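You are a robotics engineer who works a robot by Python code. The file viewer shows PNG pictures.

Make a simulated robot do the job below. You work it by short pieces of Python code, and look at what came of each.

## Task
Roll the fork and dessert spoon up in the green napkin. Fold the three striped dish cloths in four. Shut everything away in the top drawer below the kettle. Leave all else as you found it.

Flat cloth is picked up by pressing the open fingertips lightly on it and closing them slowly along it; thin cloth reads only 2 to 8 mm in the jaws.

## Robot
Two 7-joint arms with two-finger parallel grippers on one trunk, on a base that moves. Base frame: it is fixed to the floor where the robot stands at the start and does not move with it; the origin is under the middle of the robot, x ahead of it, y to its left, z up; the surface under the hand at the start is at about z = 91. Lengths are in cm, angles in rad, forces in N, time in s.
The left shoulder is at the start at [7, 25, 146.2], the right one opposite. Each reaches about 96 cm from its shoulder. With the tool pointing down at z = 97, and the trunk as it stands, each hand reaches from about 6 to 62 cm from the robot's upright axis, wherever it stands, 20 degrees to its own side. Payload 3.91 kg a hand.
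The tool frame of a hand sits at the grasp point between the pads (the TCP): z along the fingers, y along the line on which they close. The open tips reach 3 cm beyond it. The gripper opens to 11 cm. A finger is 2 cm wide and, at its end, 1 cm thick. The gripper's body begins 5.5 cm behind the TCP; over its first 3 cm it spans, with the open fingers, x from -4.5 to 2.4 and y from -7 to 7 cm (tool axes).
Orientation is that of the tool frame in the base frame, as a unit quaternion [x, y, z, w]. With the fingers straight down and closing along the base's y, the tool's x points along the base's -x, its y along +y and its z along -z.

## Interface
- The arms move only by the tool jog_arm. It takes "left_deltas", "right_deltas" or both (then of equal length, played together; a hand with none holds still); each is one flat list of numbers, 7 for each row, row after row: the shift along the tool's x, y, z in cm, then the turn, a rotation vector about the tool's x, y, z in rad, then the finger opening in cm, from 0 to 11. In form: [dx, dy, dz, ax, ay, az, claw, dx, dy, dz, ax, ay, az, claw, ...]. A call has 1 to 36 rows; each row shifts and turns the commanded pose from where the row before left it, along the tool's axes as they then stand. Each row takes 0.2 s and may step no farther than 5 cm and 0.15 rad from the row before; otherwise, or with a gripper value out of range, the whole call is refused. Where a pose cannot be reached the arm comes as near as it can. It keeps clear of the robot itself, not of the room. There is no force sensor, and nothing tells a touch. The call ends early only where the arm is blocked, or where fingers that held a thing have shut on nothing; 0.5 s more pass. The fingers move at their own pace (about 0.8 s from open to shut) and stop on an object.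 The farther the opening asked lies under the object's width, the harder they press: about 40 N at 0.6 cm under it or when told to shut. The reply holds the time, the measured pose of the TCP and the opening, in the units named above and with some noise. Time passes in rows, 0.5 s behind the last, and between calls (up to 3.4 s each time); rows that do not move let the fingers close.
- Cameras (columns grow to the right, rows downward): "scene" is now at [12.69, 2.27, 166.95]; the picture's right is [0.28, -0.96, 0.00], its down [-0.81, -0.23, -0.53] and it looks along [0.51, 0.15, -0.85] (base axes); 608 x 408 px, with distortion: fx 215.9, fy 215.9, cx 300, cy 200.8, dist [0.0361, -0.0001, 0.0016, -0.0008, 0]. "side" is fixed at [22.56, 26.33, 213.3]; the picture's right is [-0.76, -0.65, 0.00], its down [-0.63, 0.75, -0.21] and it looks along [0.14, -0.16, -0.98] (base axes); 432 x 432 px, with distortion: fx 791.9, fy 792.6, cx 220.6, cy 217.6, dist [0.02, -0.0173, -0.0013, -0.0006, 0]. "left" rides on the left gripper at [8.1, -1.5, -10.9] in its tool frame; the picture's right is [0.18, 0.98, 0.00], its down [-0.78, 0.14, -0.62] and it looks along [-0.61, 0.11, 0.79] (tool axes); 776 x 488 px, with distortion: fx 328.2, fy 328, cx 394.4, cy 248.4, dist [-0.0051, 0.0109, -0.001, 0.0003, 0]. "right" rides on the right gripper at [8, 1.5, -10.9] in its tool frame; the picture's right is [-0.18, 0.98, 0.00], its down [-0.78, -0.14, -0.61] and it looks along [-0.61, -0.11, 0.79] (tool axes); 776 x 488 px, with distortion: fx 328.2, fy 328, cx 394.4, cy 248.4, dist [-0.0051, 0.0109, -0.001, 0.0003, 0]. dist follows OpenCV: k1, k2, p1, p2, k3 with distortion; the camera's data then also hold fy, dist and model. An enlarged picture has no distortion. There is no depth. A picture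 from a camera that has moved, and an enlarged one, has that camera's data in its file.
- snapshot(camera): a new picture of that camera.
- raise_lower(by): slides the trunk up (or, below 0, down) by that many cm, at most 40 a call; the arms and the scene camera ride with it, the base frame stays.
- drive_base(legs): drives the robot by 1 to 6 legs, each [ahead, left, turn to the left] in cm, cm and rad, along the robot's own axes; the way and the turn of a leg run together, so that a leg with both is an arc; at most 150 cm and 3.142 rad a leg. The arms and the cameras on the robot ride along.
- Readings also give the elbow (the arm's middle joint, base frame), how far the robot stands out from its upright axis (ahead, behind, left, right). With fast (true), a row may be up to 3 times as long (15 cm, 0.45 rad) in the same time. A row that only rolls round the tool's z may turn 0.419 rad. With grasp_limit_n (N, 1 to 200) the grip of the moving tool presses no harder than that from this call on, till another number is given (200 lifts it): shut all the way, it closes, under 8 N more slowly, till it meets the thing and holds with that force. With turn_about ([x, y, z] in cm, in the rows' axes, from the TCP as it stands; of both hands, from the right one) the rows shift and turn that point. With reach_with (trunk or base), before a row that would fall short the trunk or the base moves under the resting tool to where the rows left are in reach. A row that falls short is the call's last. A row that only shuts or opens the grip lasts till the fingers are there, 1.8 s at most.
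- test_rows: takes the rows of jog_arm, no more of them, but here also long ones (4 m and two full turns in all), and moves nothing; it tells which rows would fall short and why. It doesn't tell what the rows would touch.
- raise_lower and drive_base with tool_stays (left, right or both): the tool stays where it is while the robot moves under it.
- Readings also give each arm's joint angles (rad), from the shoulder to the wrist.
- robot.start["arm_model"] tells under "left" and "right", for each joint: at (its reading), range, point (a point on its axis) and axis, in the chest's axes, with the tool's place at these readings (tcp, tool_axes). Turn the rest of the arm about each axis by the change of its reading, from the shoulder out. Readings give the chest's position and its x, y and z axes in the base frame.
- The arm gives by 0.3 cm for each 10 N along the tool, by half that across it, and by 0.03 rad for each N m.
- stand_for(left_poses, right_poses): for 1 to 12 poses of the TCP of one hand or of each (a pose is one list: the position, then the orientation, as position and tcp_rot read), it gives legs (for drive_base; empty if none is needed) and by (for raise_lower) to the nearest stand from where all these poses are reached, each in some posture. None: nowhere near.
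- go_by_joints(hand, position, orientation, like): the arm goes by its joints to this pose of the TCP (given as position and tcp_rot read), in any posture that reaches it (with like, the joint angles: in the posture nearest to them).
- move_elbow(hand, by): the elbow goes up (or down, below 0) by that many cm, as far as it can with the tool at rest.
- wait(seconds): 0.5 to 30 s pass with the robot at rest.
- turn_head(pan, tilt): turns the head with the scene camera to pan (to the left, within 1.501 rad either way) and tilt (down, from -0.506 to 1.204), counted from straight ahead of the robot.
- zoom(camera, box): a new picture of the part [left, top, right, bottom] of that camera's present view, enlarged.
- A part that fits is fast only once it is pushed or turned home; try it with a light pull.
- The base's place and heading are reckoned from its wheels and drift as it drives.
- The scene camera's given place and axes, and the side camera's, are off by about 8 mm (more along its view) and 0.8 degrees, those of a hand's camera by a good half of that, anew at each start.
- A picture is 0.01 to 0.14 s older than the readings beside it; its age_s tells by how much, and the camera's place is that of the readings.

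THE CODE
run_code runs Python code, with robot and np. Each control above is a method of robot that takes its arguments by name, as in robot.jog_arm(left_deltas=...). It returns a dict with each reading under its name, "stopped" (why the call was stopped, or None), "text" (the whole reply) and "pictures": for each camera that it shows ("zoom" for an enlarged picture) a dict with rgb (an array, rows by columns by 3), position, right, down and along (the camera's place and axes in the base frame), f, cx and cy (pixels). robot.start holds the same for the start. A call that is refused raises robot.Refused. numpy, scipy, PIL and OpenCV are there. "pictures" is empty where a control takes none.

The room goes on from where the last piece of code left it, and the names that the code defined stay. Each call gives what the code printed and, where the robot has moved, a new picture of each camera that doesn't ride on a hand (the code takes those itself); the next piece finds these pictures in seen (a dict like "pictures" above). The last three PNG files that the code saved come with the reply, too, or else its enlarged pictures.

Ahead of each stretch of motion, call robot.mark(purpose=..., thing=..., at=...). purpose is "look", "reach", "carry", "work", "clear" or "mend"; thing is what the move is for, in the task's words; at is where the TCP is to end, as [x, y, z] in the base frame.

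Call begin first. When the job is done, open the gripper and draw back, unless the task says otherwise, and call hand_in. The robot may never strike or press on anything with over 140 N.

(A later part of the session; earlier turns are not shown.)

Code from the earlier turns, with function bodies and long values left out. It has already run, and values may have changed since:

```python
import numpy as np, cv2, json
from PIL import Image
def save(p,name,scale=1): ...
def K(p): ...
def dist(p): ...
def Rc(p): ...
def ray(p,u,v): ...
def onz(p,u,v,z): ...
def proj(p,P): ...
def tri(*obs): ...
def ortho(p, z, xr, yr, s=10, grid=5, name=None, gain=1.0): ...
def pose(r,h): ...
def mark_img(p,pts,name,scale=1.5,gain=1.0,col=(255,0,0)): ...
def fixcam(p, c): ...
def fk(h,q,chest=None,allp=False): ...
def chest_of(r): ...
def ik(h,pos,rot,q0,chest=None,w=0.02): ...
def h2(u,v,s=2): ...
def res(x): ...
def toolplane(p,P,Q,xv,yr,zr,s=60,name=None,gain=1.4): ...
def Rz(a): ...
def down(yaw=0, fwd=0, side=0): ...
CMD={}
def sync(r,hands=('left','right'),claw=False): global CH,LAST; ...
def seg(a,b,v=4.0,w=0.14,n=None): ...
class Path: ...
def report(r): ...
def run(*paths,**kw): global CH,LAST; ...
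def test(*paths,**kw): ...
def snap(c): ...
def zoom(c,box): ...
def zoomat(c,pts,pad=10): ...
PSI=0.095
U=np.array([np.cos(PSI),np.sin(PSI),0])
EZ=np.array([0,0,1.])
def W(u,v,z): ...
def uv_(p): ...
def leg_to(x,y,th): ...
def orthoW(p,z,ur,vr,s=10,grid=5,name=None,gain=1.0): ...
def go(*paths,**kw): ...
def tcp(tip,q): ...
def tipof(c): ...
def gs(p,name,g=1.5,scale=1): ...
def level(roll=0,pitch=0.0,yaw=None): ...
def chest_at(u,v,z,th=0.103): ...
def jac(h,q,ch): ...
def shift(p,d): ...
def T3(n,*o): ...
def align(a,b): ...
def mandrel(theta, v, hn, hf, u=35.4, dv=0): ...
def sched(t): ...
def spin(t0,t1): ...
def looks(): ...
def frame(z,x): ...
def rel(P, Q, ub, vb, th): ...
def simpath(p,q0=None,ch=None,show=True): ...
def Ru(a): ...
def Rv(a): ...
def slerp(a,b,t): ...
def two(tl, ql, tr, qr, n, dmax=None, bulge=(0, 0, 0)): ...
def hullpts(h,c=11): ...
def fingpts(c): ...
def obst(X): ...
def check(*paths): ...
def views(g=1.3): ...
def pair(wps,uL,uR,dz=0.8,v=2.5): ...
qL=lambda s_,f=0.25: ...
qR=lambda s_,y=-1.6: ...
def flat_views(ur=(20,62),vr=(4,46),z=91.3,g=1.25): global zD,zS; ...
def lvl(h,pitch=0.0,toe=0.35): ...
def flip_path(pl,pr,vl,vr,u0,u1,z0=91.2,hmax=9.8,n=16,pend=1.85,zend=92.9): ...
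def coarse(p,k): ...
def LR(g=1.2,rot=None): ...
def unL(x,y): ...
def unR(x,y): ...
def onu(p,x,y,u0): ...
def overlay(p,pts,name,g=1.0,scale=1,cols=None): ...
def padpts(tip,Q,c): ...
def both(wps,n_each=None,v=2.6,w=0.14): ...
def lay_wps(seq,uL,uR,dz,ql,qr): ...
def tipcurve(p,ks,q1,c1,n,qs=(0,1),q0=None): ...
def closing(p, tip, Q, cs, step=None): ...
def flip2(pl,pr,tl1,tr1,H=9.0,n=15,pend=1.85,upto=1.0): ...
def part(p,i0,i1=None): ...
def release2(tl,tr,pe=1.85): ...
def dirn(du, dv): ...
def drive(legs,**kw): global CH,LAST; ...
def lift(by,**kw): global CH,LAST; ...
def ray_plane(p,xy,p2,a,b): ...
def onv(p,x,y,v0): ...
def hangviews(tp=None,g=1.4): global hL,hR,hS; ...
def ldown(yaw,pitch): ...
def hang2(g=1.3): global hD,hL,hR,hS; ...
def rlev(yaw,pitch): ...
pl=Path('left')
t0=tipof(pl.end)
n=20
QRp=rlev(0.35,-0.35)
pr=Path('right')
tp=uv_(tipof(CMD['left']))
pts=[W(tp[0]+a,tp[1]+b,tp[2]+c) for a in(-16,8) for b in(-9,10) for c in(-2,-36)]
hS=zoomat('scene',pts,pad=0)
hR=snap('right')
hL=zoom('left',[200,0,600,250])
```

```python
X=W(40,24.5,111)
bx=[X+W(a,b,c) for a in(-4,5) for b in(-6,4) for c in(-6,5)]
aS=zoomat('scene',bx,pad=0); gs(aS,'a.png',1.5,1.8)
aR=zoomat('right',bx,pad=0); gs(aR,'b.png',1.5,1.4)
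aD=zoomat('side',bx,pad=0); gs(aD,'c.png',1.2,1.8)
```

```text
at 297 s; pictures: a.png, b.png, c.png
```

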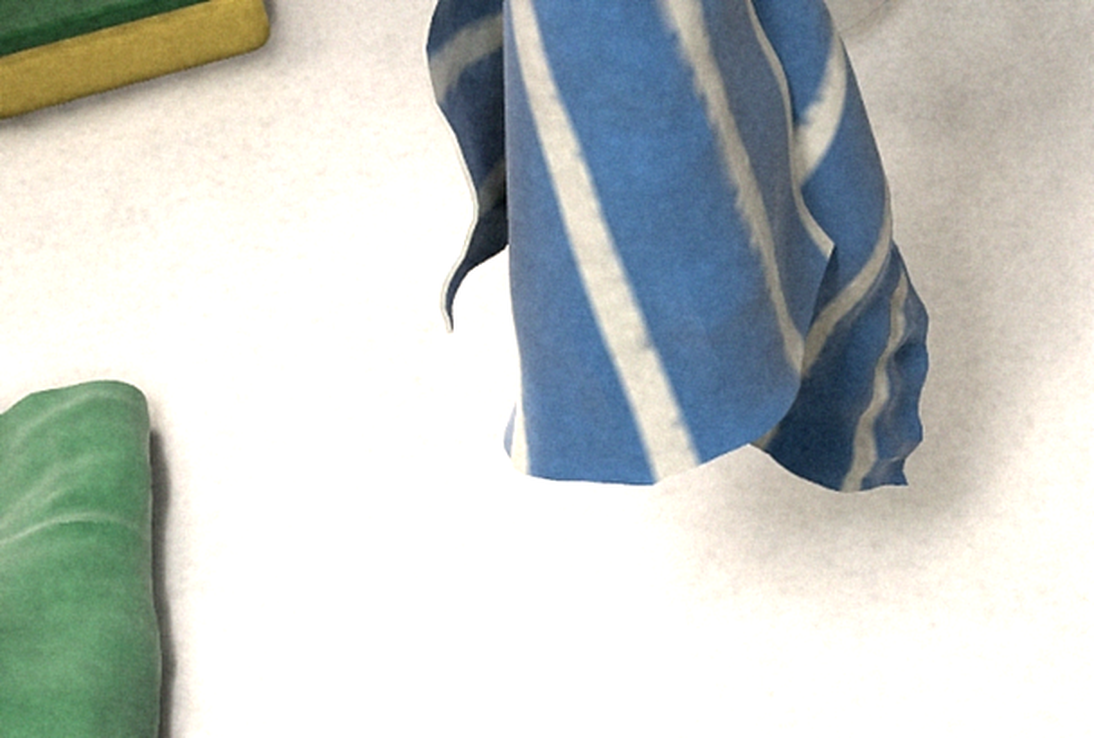

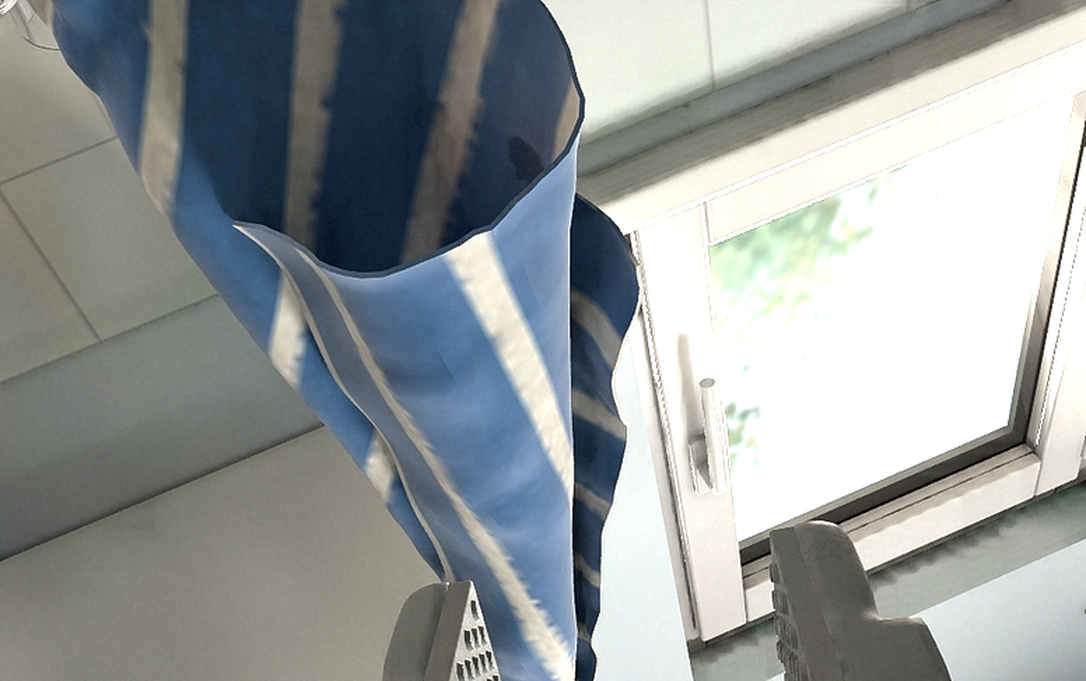

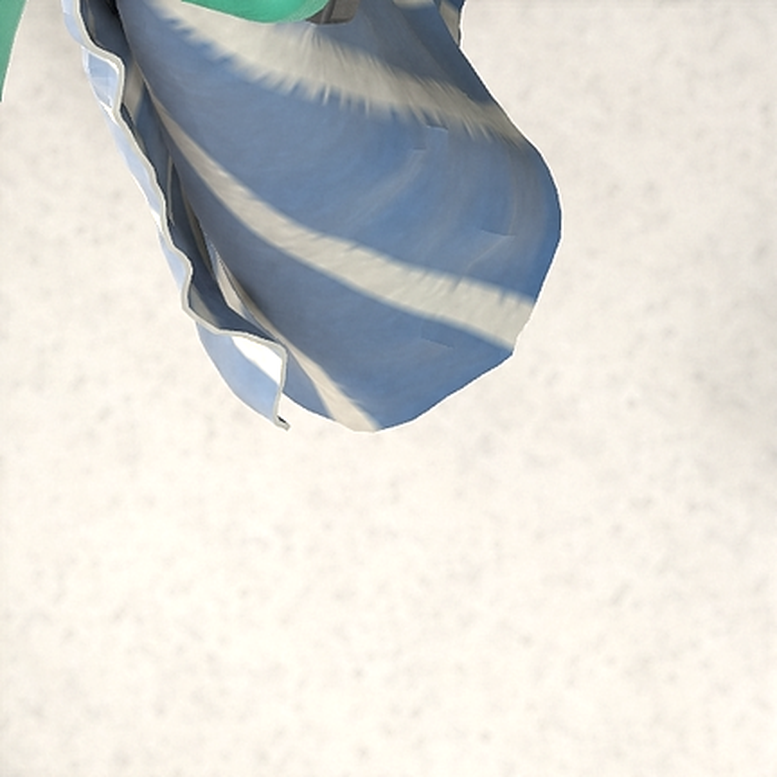

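```python
T1=T3('T1 s+r',(aS,*h2(450,332,1.8)),(aR,*h2(638,266,1.4)))
T3('T1 d+r',(aD,*h2(288,428,1.8)),(aR,*h2(638,266,1.4)))
T3('T1 d+s',(aD,*h2(288,428,1.8)),(aS,*h2(450,332,1.8)))
T3('stripe1',(aS,*h2(476,215,1.8)),(aR,*h2(613,375,1.4)))
T3('stripe2',(aS,*h2(433,75,1.8)),(aR,*h2(625,432,1.4)))
T3('lobe stripe6 bottom',(aS,*h2(675,475,1.8)),(aR,*h2(467,240,1.4)))
T3('lobe stripe5 bottom',(aS,*h2(520,468,1.8)),(aR,*h2(576,140,1.4)))
T3('H2',(aS,*h2(833,243,1.8)),(aR,*h2(234,224,1.4)))
for y in(200,260,330): 
    print('lobe sil',[uv_(onu(aS,*h2(511,y,1.8),u0)).round(1) for u0 in(41,43,45)])
print('low edge',[uv_(onu(aS,*h2(505,247,1.8),u0)).round(1) for u0 in(41,43,45)],[uv_(onu(aR,*h2(580,195,1.4),u0)).round(1) for u0 in(41,43,45)])
```

```text
T1 s+r [ 41.7  25.7 111.2] [0.02, 0.02]
T1 d+r [ 41.9  25.4 111.3] [0.3, 0.3]
T1 d+s [ 42.1  25.4 110.9] [0.3, 0.3]
stripe1 [ 42.1  24.7 114. ] [0.0, 0.0]
stripe2 [ 43.2  25.  116.9] [0.04, 0.04]
lobe stripe6 bottom [ 39.8  21.6 108. ] [0.03, 0.03]
lobe stripe5 bottom [ 40.9  24.7 107.6] [0.19, 0.19]
H2 [ 45.2  17.5 108.6] [0.05, 0.05]
lobe sil [array([ 41. ,  23.8, 115.4]), array([ 43. ,  24. , 113.5]), array([ 45. ,  24.1, 111.5])]
lobe sil [array([ 41. ,  24.1, 113.8]), array([ 43. ,  24.2, 111.7]), array([ 45. ,  24.4, 109.7])]
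lobe sil [array([ 41. ,  24.4, 111.8]), array([ 43. ,  24.6, 109.7]), array([ 45. ,  24.7, 107.5])]
low edge [array([ 41. ,  24.1, 114.2]), array([ 43. ,  24.3, 112.1]), array([ 45. ,  24.5, 110.1])] [array([ 41. ,  24.4, 108.7]), array([ 43. ,  25. , 109.9]), array([ 45. ,  25.6, 111. ])]
at 297 s; pictures: none, as the robot has not moved
```

```python
QRq=Rz(-0.12)*Rv(-0.3)*Ru(0.22)*frame(U,-EZ)
tT=W(43.5,25.75,112.3)
pre=tT-QRq.apply([0,0,3.2])
pr=Path('right'); tipcurve(pr,[tipof(pr.end),pre-QRq.apply([0,0,3.5])+W(0,-0.6,0),pre],QRq,2.4,7)
check(pr); simpath(pr)
r=go(pr)
def v3(X,box=((-4,5),(-5,4),(-4,5))):
    global aS,aR,aD
    bx=[X+W(a,b,c) for a in box[0] for b in box[1] for c in box[2]]
    aS=zoomat('scene',bx,pad=0); gs(aS,'a.png',1.4,1.8)
    aR=zoomat('right',bx,pad=0); gs(aR,'b.png',1.5,1.4)
    aD=zoomat('side',bx,pad=0); gs(aD,'c.png',1.2,1.8)
v3(T1)
```

```text
right {'counter': 5.4}
[-0.03  0.3  -0.89  1.87 -1.9  -0.71  1.96] e0.0 elbow [-11. -13. 102.] wrist [ 11.  16. 101.]
[-0.02  0.22 -0.88  1.82 -1.89 -0.73  1.92] e0.0 elbow [-11. -10. 101.] wrist [ 12.  19. 102.]
[-0.    0.14 -0.86  1.78 -1.87 -0.76  1.89] e0.0 elbow [-10.  -7. 100.] wrist [ 13.  22. 102.]
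[ 0.02  0.07 -0.84  1.73 -1.87 -0.79  1.87] e0.0 elbow [-10.  -4. 100.] wrist [ 15.  24. 103.]
[ 0.04  0.01 -0.82  1.68 -1.86 -0.82  1.85] e0.0 elbow [ -9.  -2. 100.] wrist [ 16.  26. 103.]
[ 0.06 -0.05 -0.8   1.64 -1.85 -0.85  1.84] e0.0 elbow [ -8.   1. 101.] wrist [ 18.  27. 104.]
[ 0.09 -0.1  -0.77  1.59 -1.84 -0.89  1.83] e0.0 elbow [ -7.   3. 101.] wrist [ 20.  29. 105.]
[ 0.09 -0.1  -0.77  1.59 -1.84 -0.89  1.83] e0.0 elbow [ -7.   3. 101.] wrist [ 20.  29. 105.]
left pos [ 43.78  23.86 134.99] err [0.01 0.09 0.04] rot err 0.005 grip 0.19 q [1.85, 0.227, -1.632, 1.337, 1.859, -1.461, -0.141] elbow [20.5, 56.91, 151.01]
right pos [ 35.02  29.77 110.32] err [ 0.08 -0.14 -0.15] rot err 0.003 grip 2.29 q [0.089, -0.089, -0.775, 1.609, -1.827, -0.888, 1.822] elbow [-6.89, 1.61, 100.8]
t 299.7 stopped None base [-20.71, 20.53, 0.107] chest [-20.35, 20.39, 140.22]
at 300 s; pictures: scene, side, a.png, b.png, c.png
```

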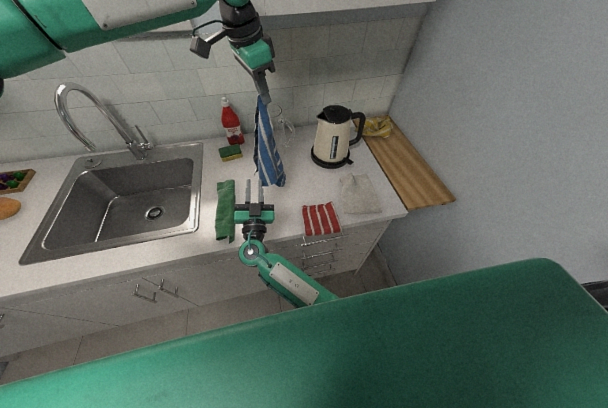

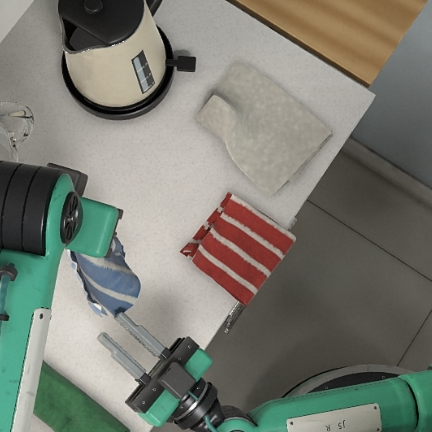

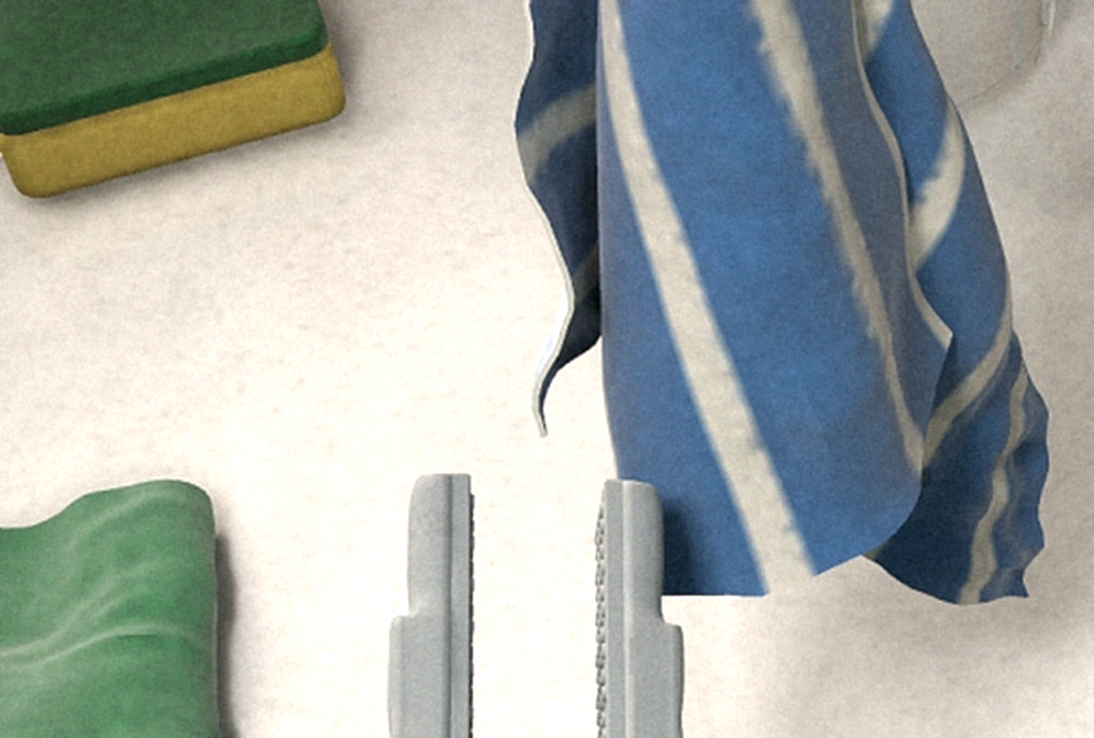

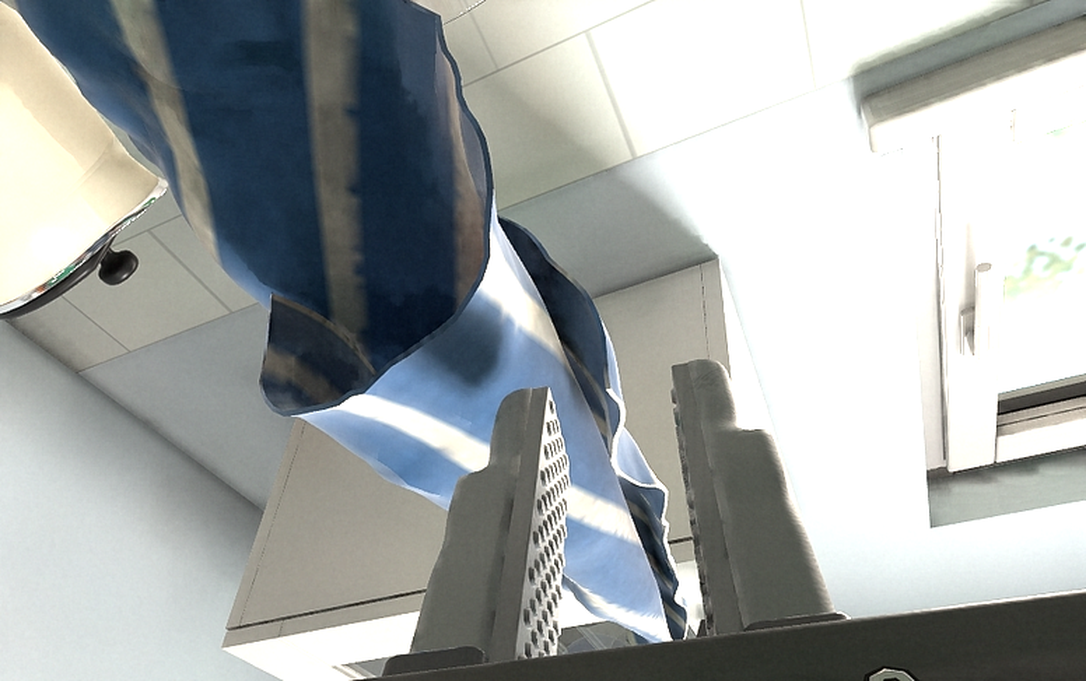

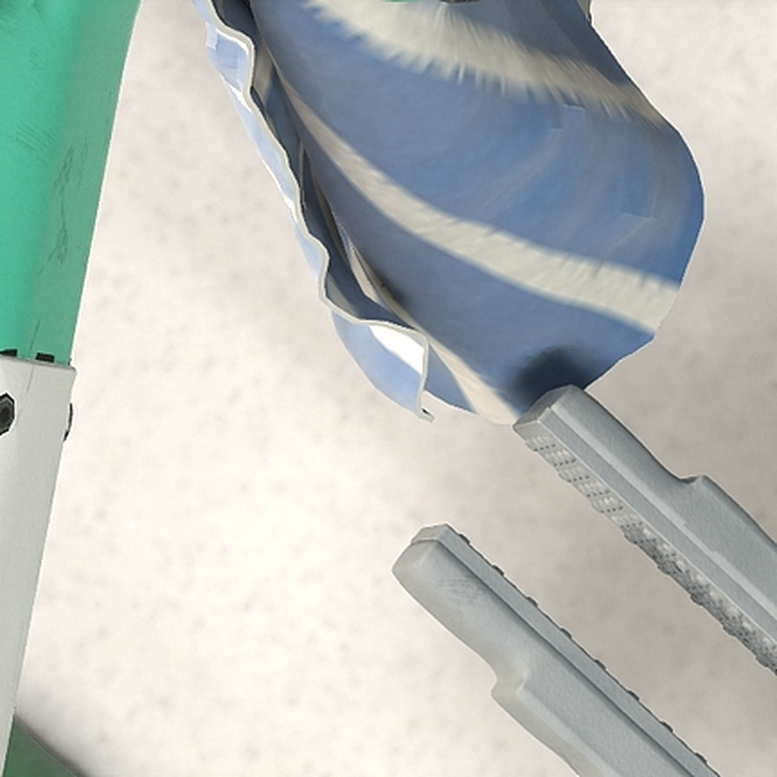

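```python
tT=W(43.5,26.2,112.25)
pr=Path('right').to(tcp(tT-QRq.apply([0,0,2.4])+W(0,0.1,0),QRq),QRq,2.3,n=2).to(tcp(tT,QRq),QRq,2.3,v=0.7)
r=go(pr)
v3(T1)
```

```text
left pos [ 43.79  23.87 134.98] err [0.02 0.1  0.03] rot err 0.005 grip 0.19 q [1.852, 0.227, -1.632, 1.337, 1.859, -1.463, -0.141] elbow [20.5, 56.91, 151.01]
right pos [ 38.09  30.21 111.18] err [ 0.14 -0.07 -0.18] rot err 0.003 grip 2.29 q [0.143, -0.119, -0.733, 1.564, -1.808, -0.85, 1.817] elbow [-4.8, 3.0, 101.2]
t 301.4 stopped None base [-20.71, 20.53, 0.107] chest [-20.3, 20.43, 140.13]
at 302 s; pictures: scene, side, a.png, b.png, c.png
```

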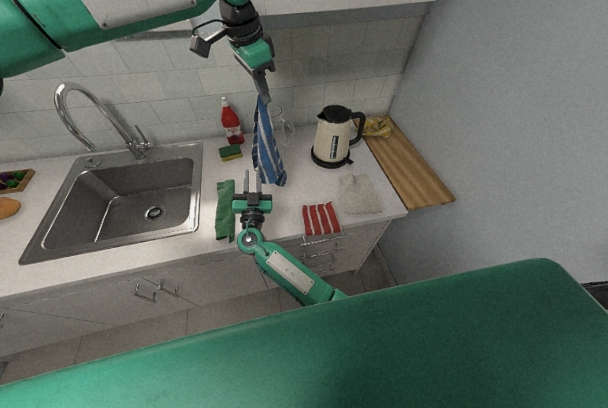

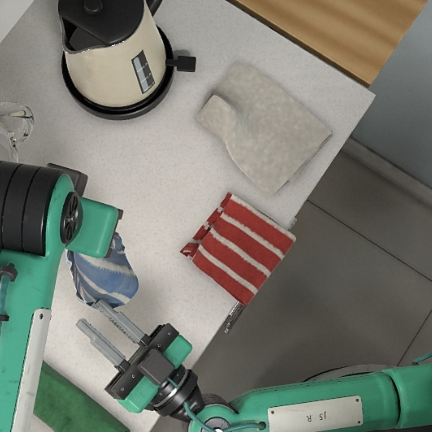

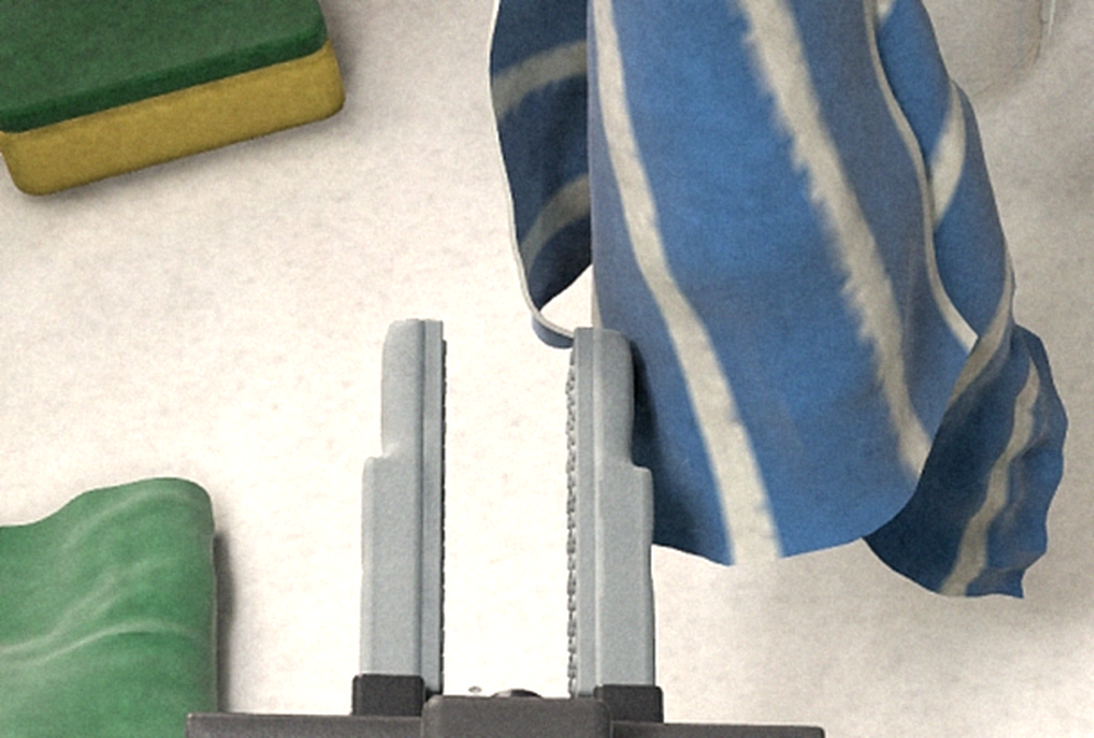

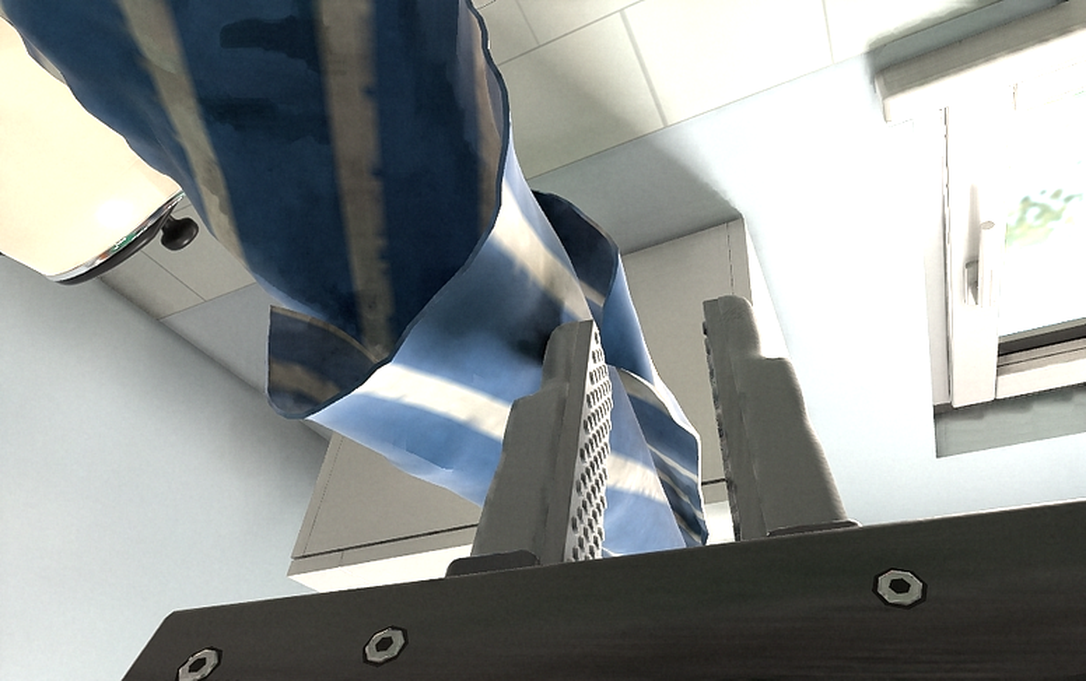

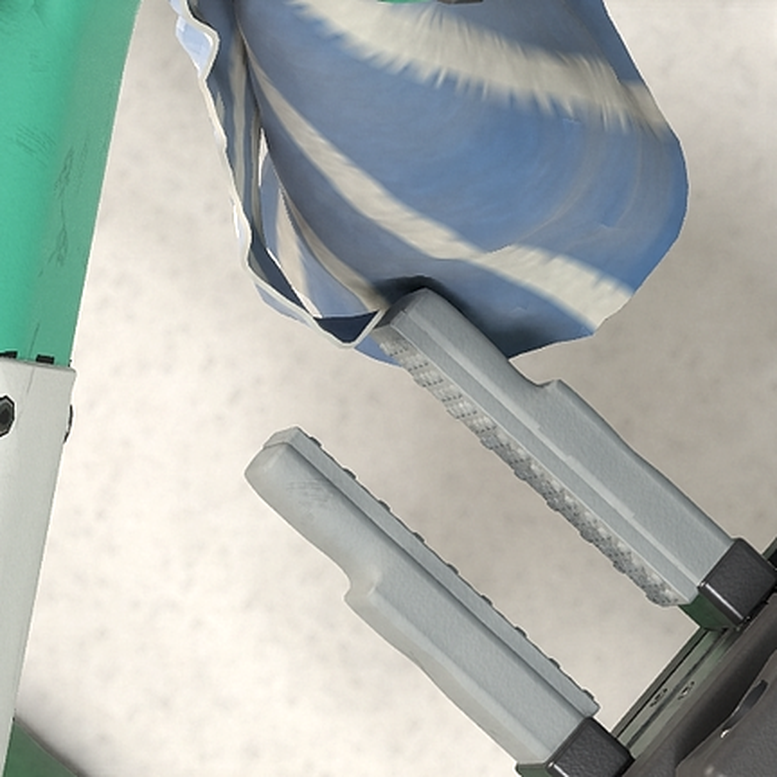

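```python
robot.mark(purpose='mend',thing='blue striped dish cloth',at=list(tcp(tT,QRq)))
t2=tT-QRq.apply([0,0,1.3])+W(0,-0.9,0)
pr=Path('right').to(tcp(t2,QRq),QRq,2.6,n=3)
r=go(pr)
v3(T1)
```

```text
left pos [ 43.78  23.87 135.  ] err [0.01 0.1  0.05] rot err 0.005 grip 0.19 q [1.852, 0.227, -1.632, 1.337, 1.859, -1.463, -0.141] elbow [20.52, 56.91, 150.92]
right pos [ 36.91  29.33 110.83] err [ 0.11 -0.08 -0.15] rot err 0.006 grip 2.59 q [0.113, -0.098, -0.74, 1.599, -1.81, -0.853, 1.815] elbow [-5.89, 2.01, 100.91]
t 302.6 stopped None base [-20.71, 20.53, 0.107] chest [-20.33, 20.41, 140.13]
at 303 s; pictures: scene, side, a.png, b.png, c.png
```

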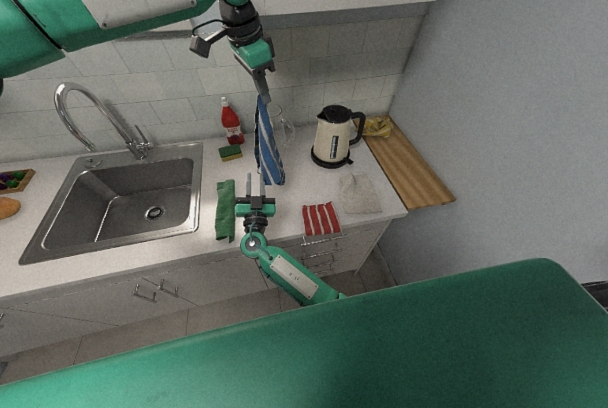

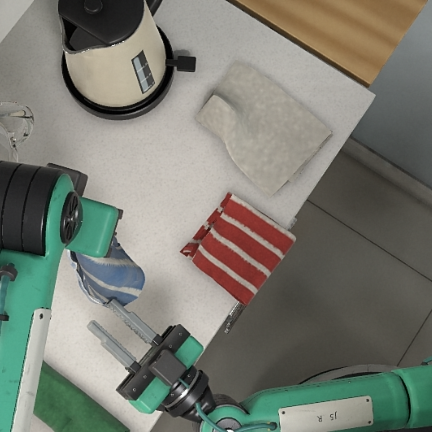

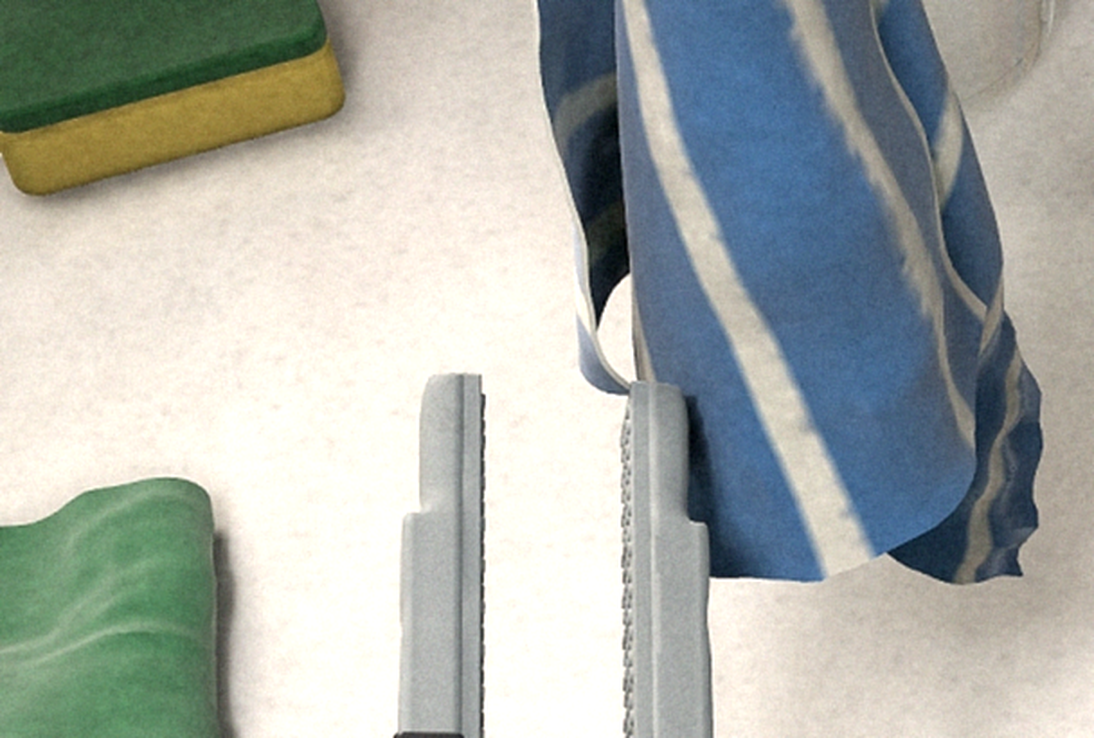

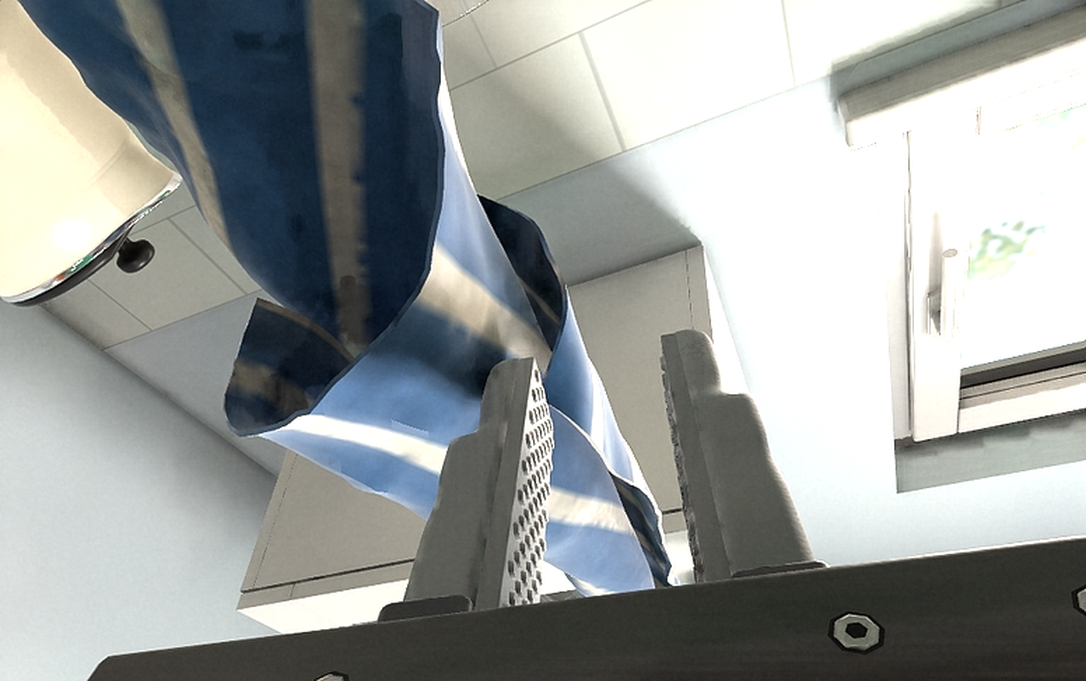

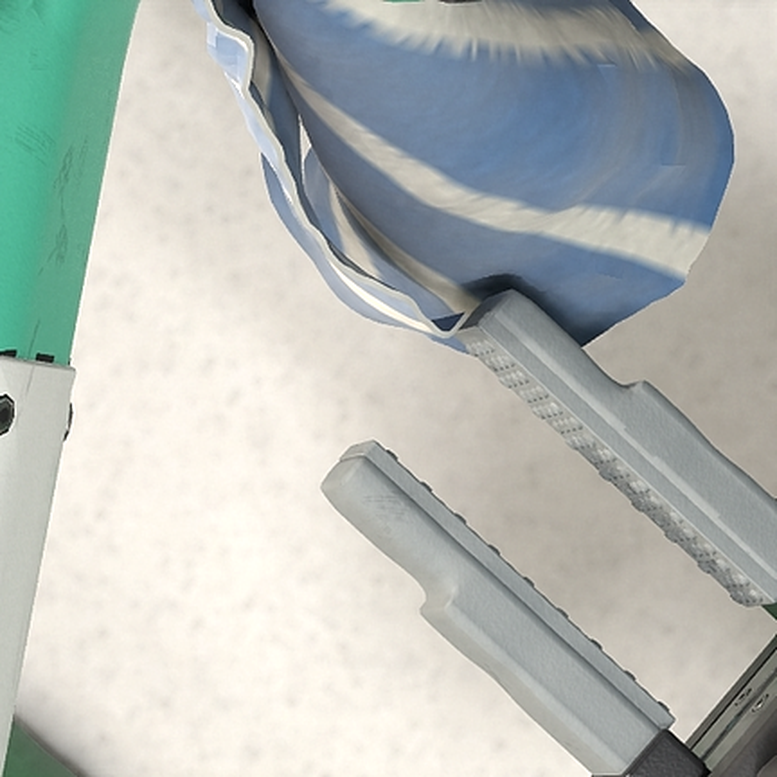

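```python
QRq=Rz(-0.12)*Rv(-0.3)*Ru(0.08)*frame(U,-EZ)
t3=W(39.9,25.9,111.1)
pr=Path('right').to(tcp(t3,QRq),QRq,2.8,n=3)
r=go(pr); r=robot.wait(seconds=0.8)
```

```text
left pos [ 43.78  23.87 134.99] err [0.01 0.1  0.04] rot err 0.005 grip 0.19 q [1.85, 0.227, -1.632, 1.335, 1.859, -1.463, -0.143] elbow [20.52, 56.91, 150.92]
right pos [ 34.55  29.56 110.04] err [ 0.15 -0.08 -0.17] rot err 0.004 grip 2.89 q [0.066, -0.098, -0.761, 1.618, -1.854, -0.878, 1.689] elbow [-7.82, 1.78, 100.7]
t 303.8 stopped None base [-20.71, 20.53, 0.107] chest [-20.34, 20.42, 140.13]
at 305 s; pictures: scene, side
```

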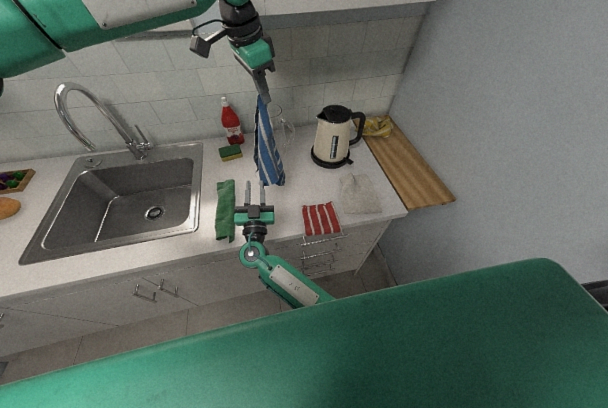

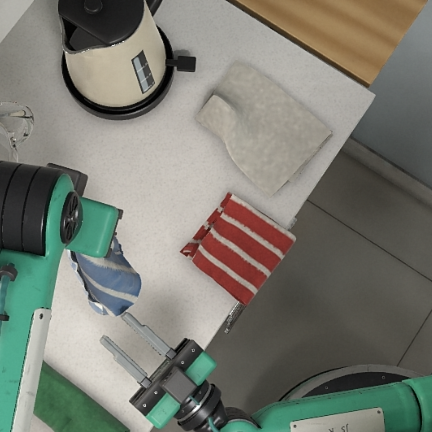

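```python
v3(T1)
```

```text
at 305 s; pictures: a.png, b.png, c.png
```

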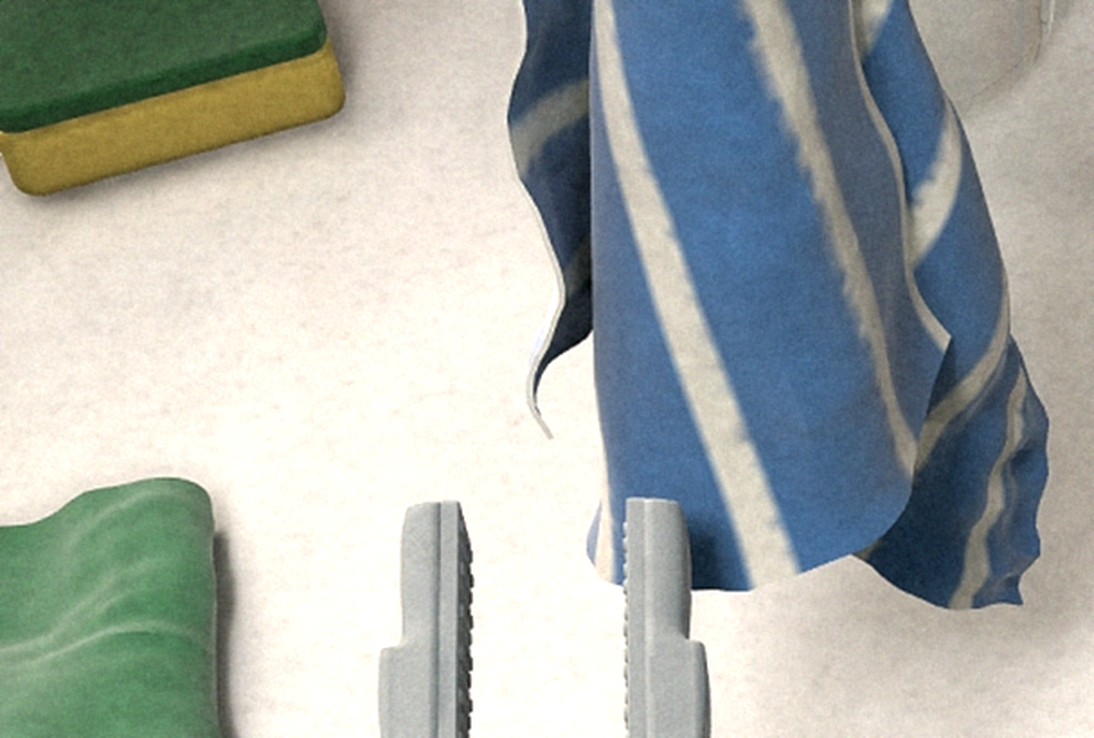

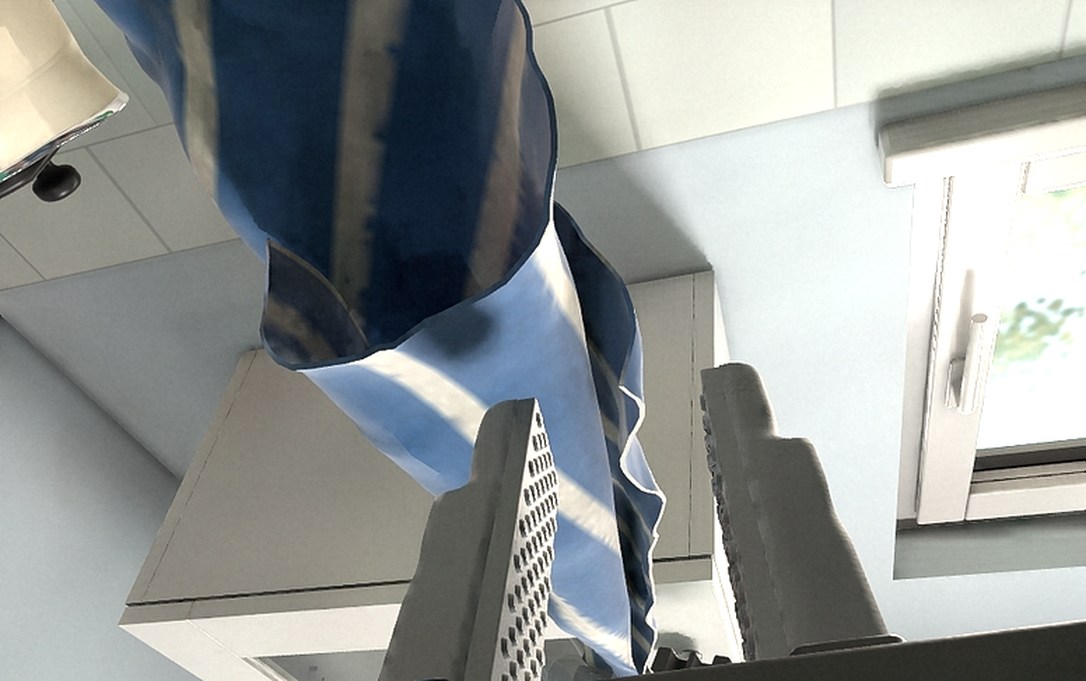

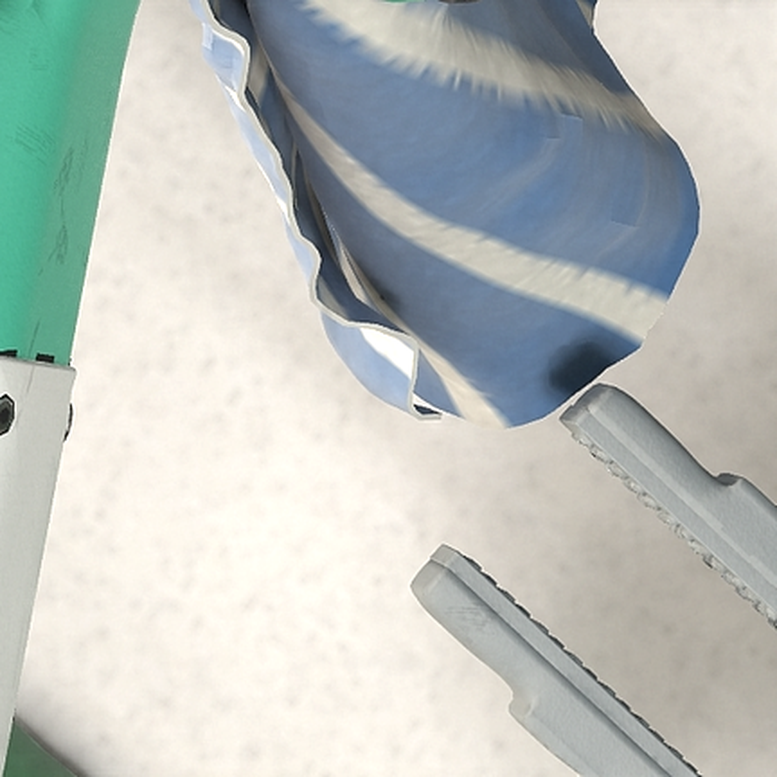

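```python
T3('T1',(aS,*h2(551,438,1.8)),(aR,*h2(621,387,1.4)))
robot.mark(purpose='reach',thing='blue striped dish cloth',at=list(tcp(W(43.6,26.8,112.3),QRq)))
pr=Path('right').to(tcp(W(42.4,26.15,111.9),QRq),QRq,2.9,v=0.9).to(tcp(W(43.6,26.8,112.25),QRq),QRq,2.9,v=0.7)
r=go(pr); v3(T1)
```

```text
T1 [ 41.5  25.6 111.1] [0.02, 0.02]
left pos [ 43.78  23.88 134.99] err [0.01 0.11 0.04] rot err 0.005 grip 0.19 q [1.852, 0.227, -1.632, 1.337, 1.859, -1.463, -0.141] elbow [20.52, 56.91, 150.99]
right pos [ 38.16  30.82 111.18] err [ 0.16 -0.07 -0.18] rot err 0.003 grip 2.89 q [0.147, -0.136, -0.731, 1.545, -1.82, -0.855, 1.681] elbow [-4.81, 3.7, 101.39]
t 306.9 stopped None base [-20.71, 20.53, 0.107] chest [-20.31, 20.43, 140.13]
at 307 s; pictures: scene, side, a.png, b.png, c.png
```

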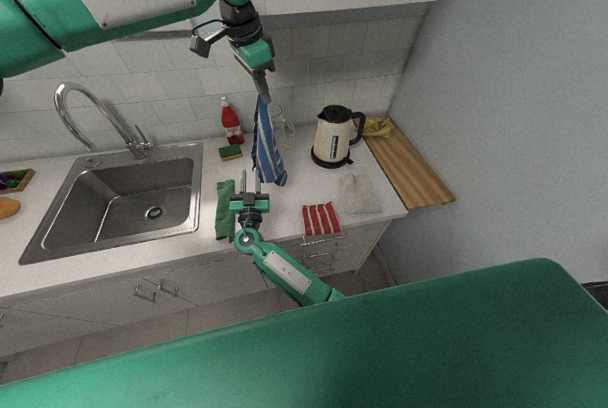

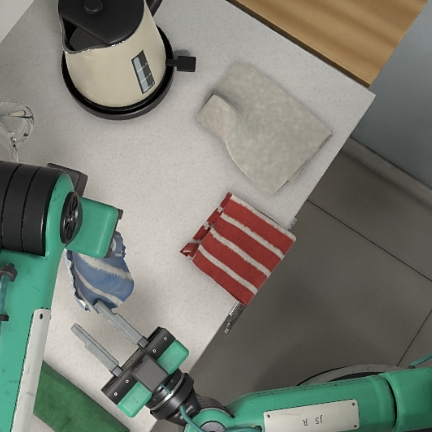

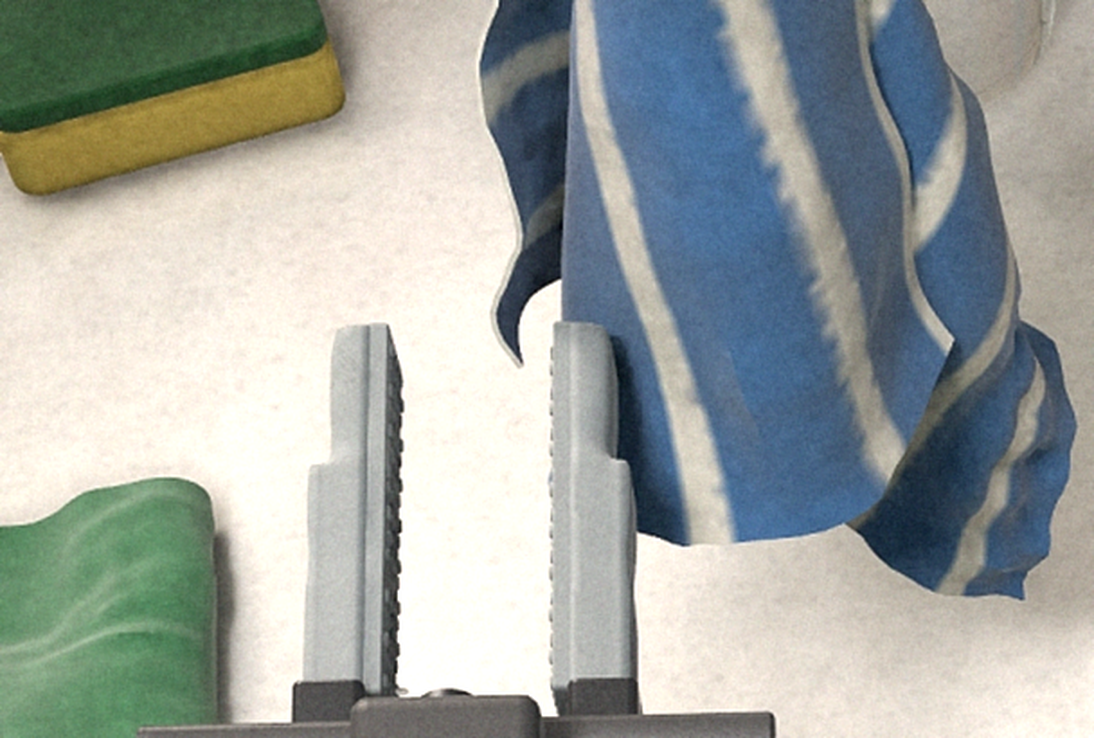

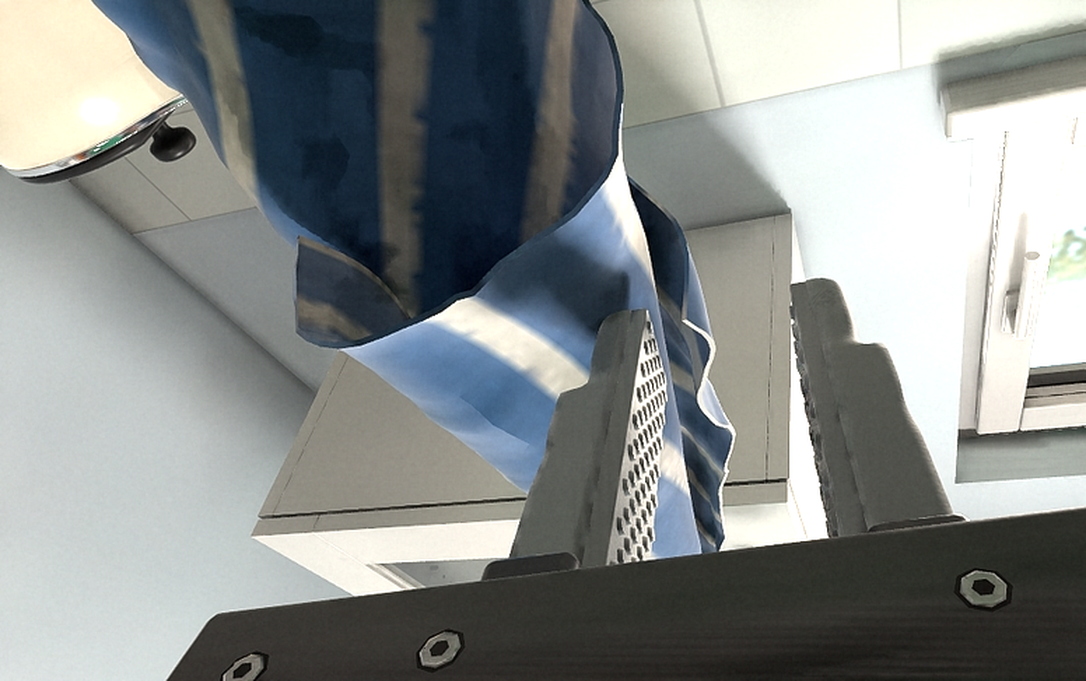

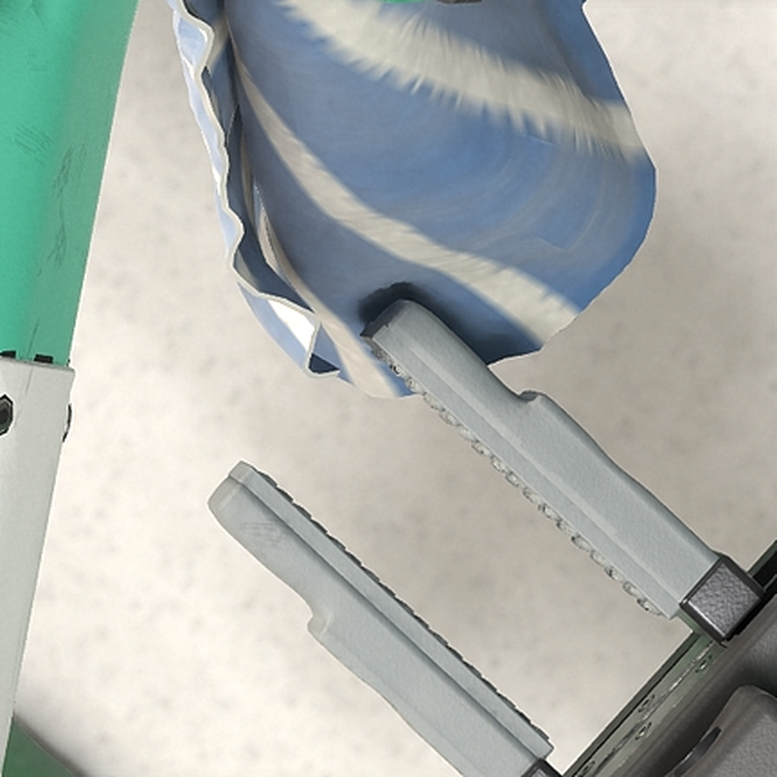

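```python
pr=Path('right').to(tcp(W(46.8,26.6,112.4),QRq),QRq,2.9,v=1.1)
r=go(pr); v3(T1+W(3,0,0))
```

```text
left pos [ 43.78  23.87 134.99] err [0.01 0.1  0.04] rot err 0.005 grip 0.19 q [1.852, 0.227, -1.632, 1.339, 1.859, -1.463, -0.141] elbow [20.52, 56.91, 150.99]
right pos [ 41.33  30.87 111.28] err [ 0.13 -0.12 -0.23] rot err 0.003 grip 2.89 q [0.213, -0.145, -0.705, 1.477, -1.801, -0.841, 1.705] elbow [-2.21, 4.19, 102.0]
t 308.0 stopped None base [-20.71, 20.53, 0.107] chest [-20.29, 20.44, 140.13]
at 309 s; pictures: scene, side, a.png, b.png, c.png
```

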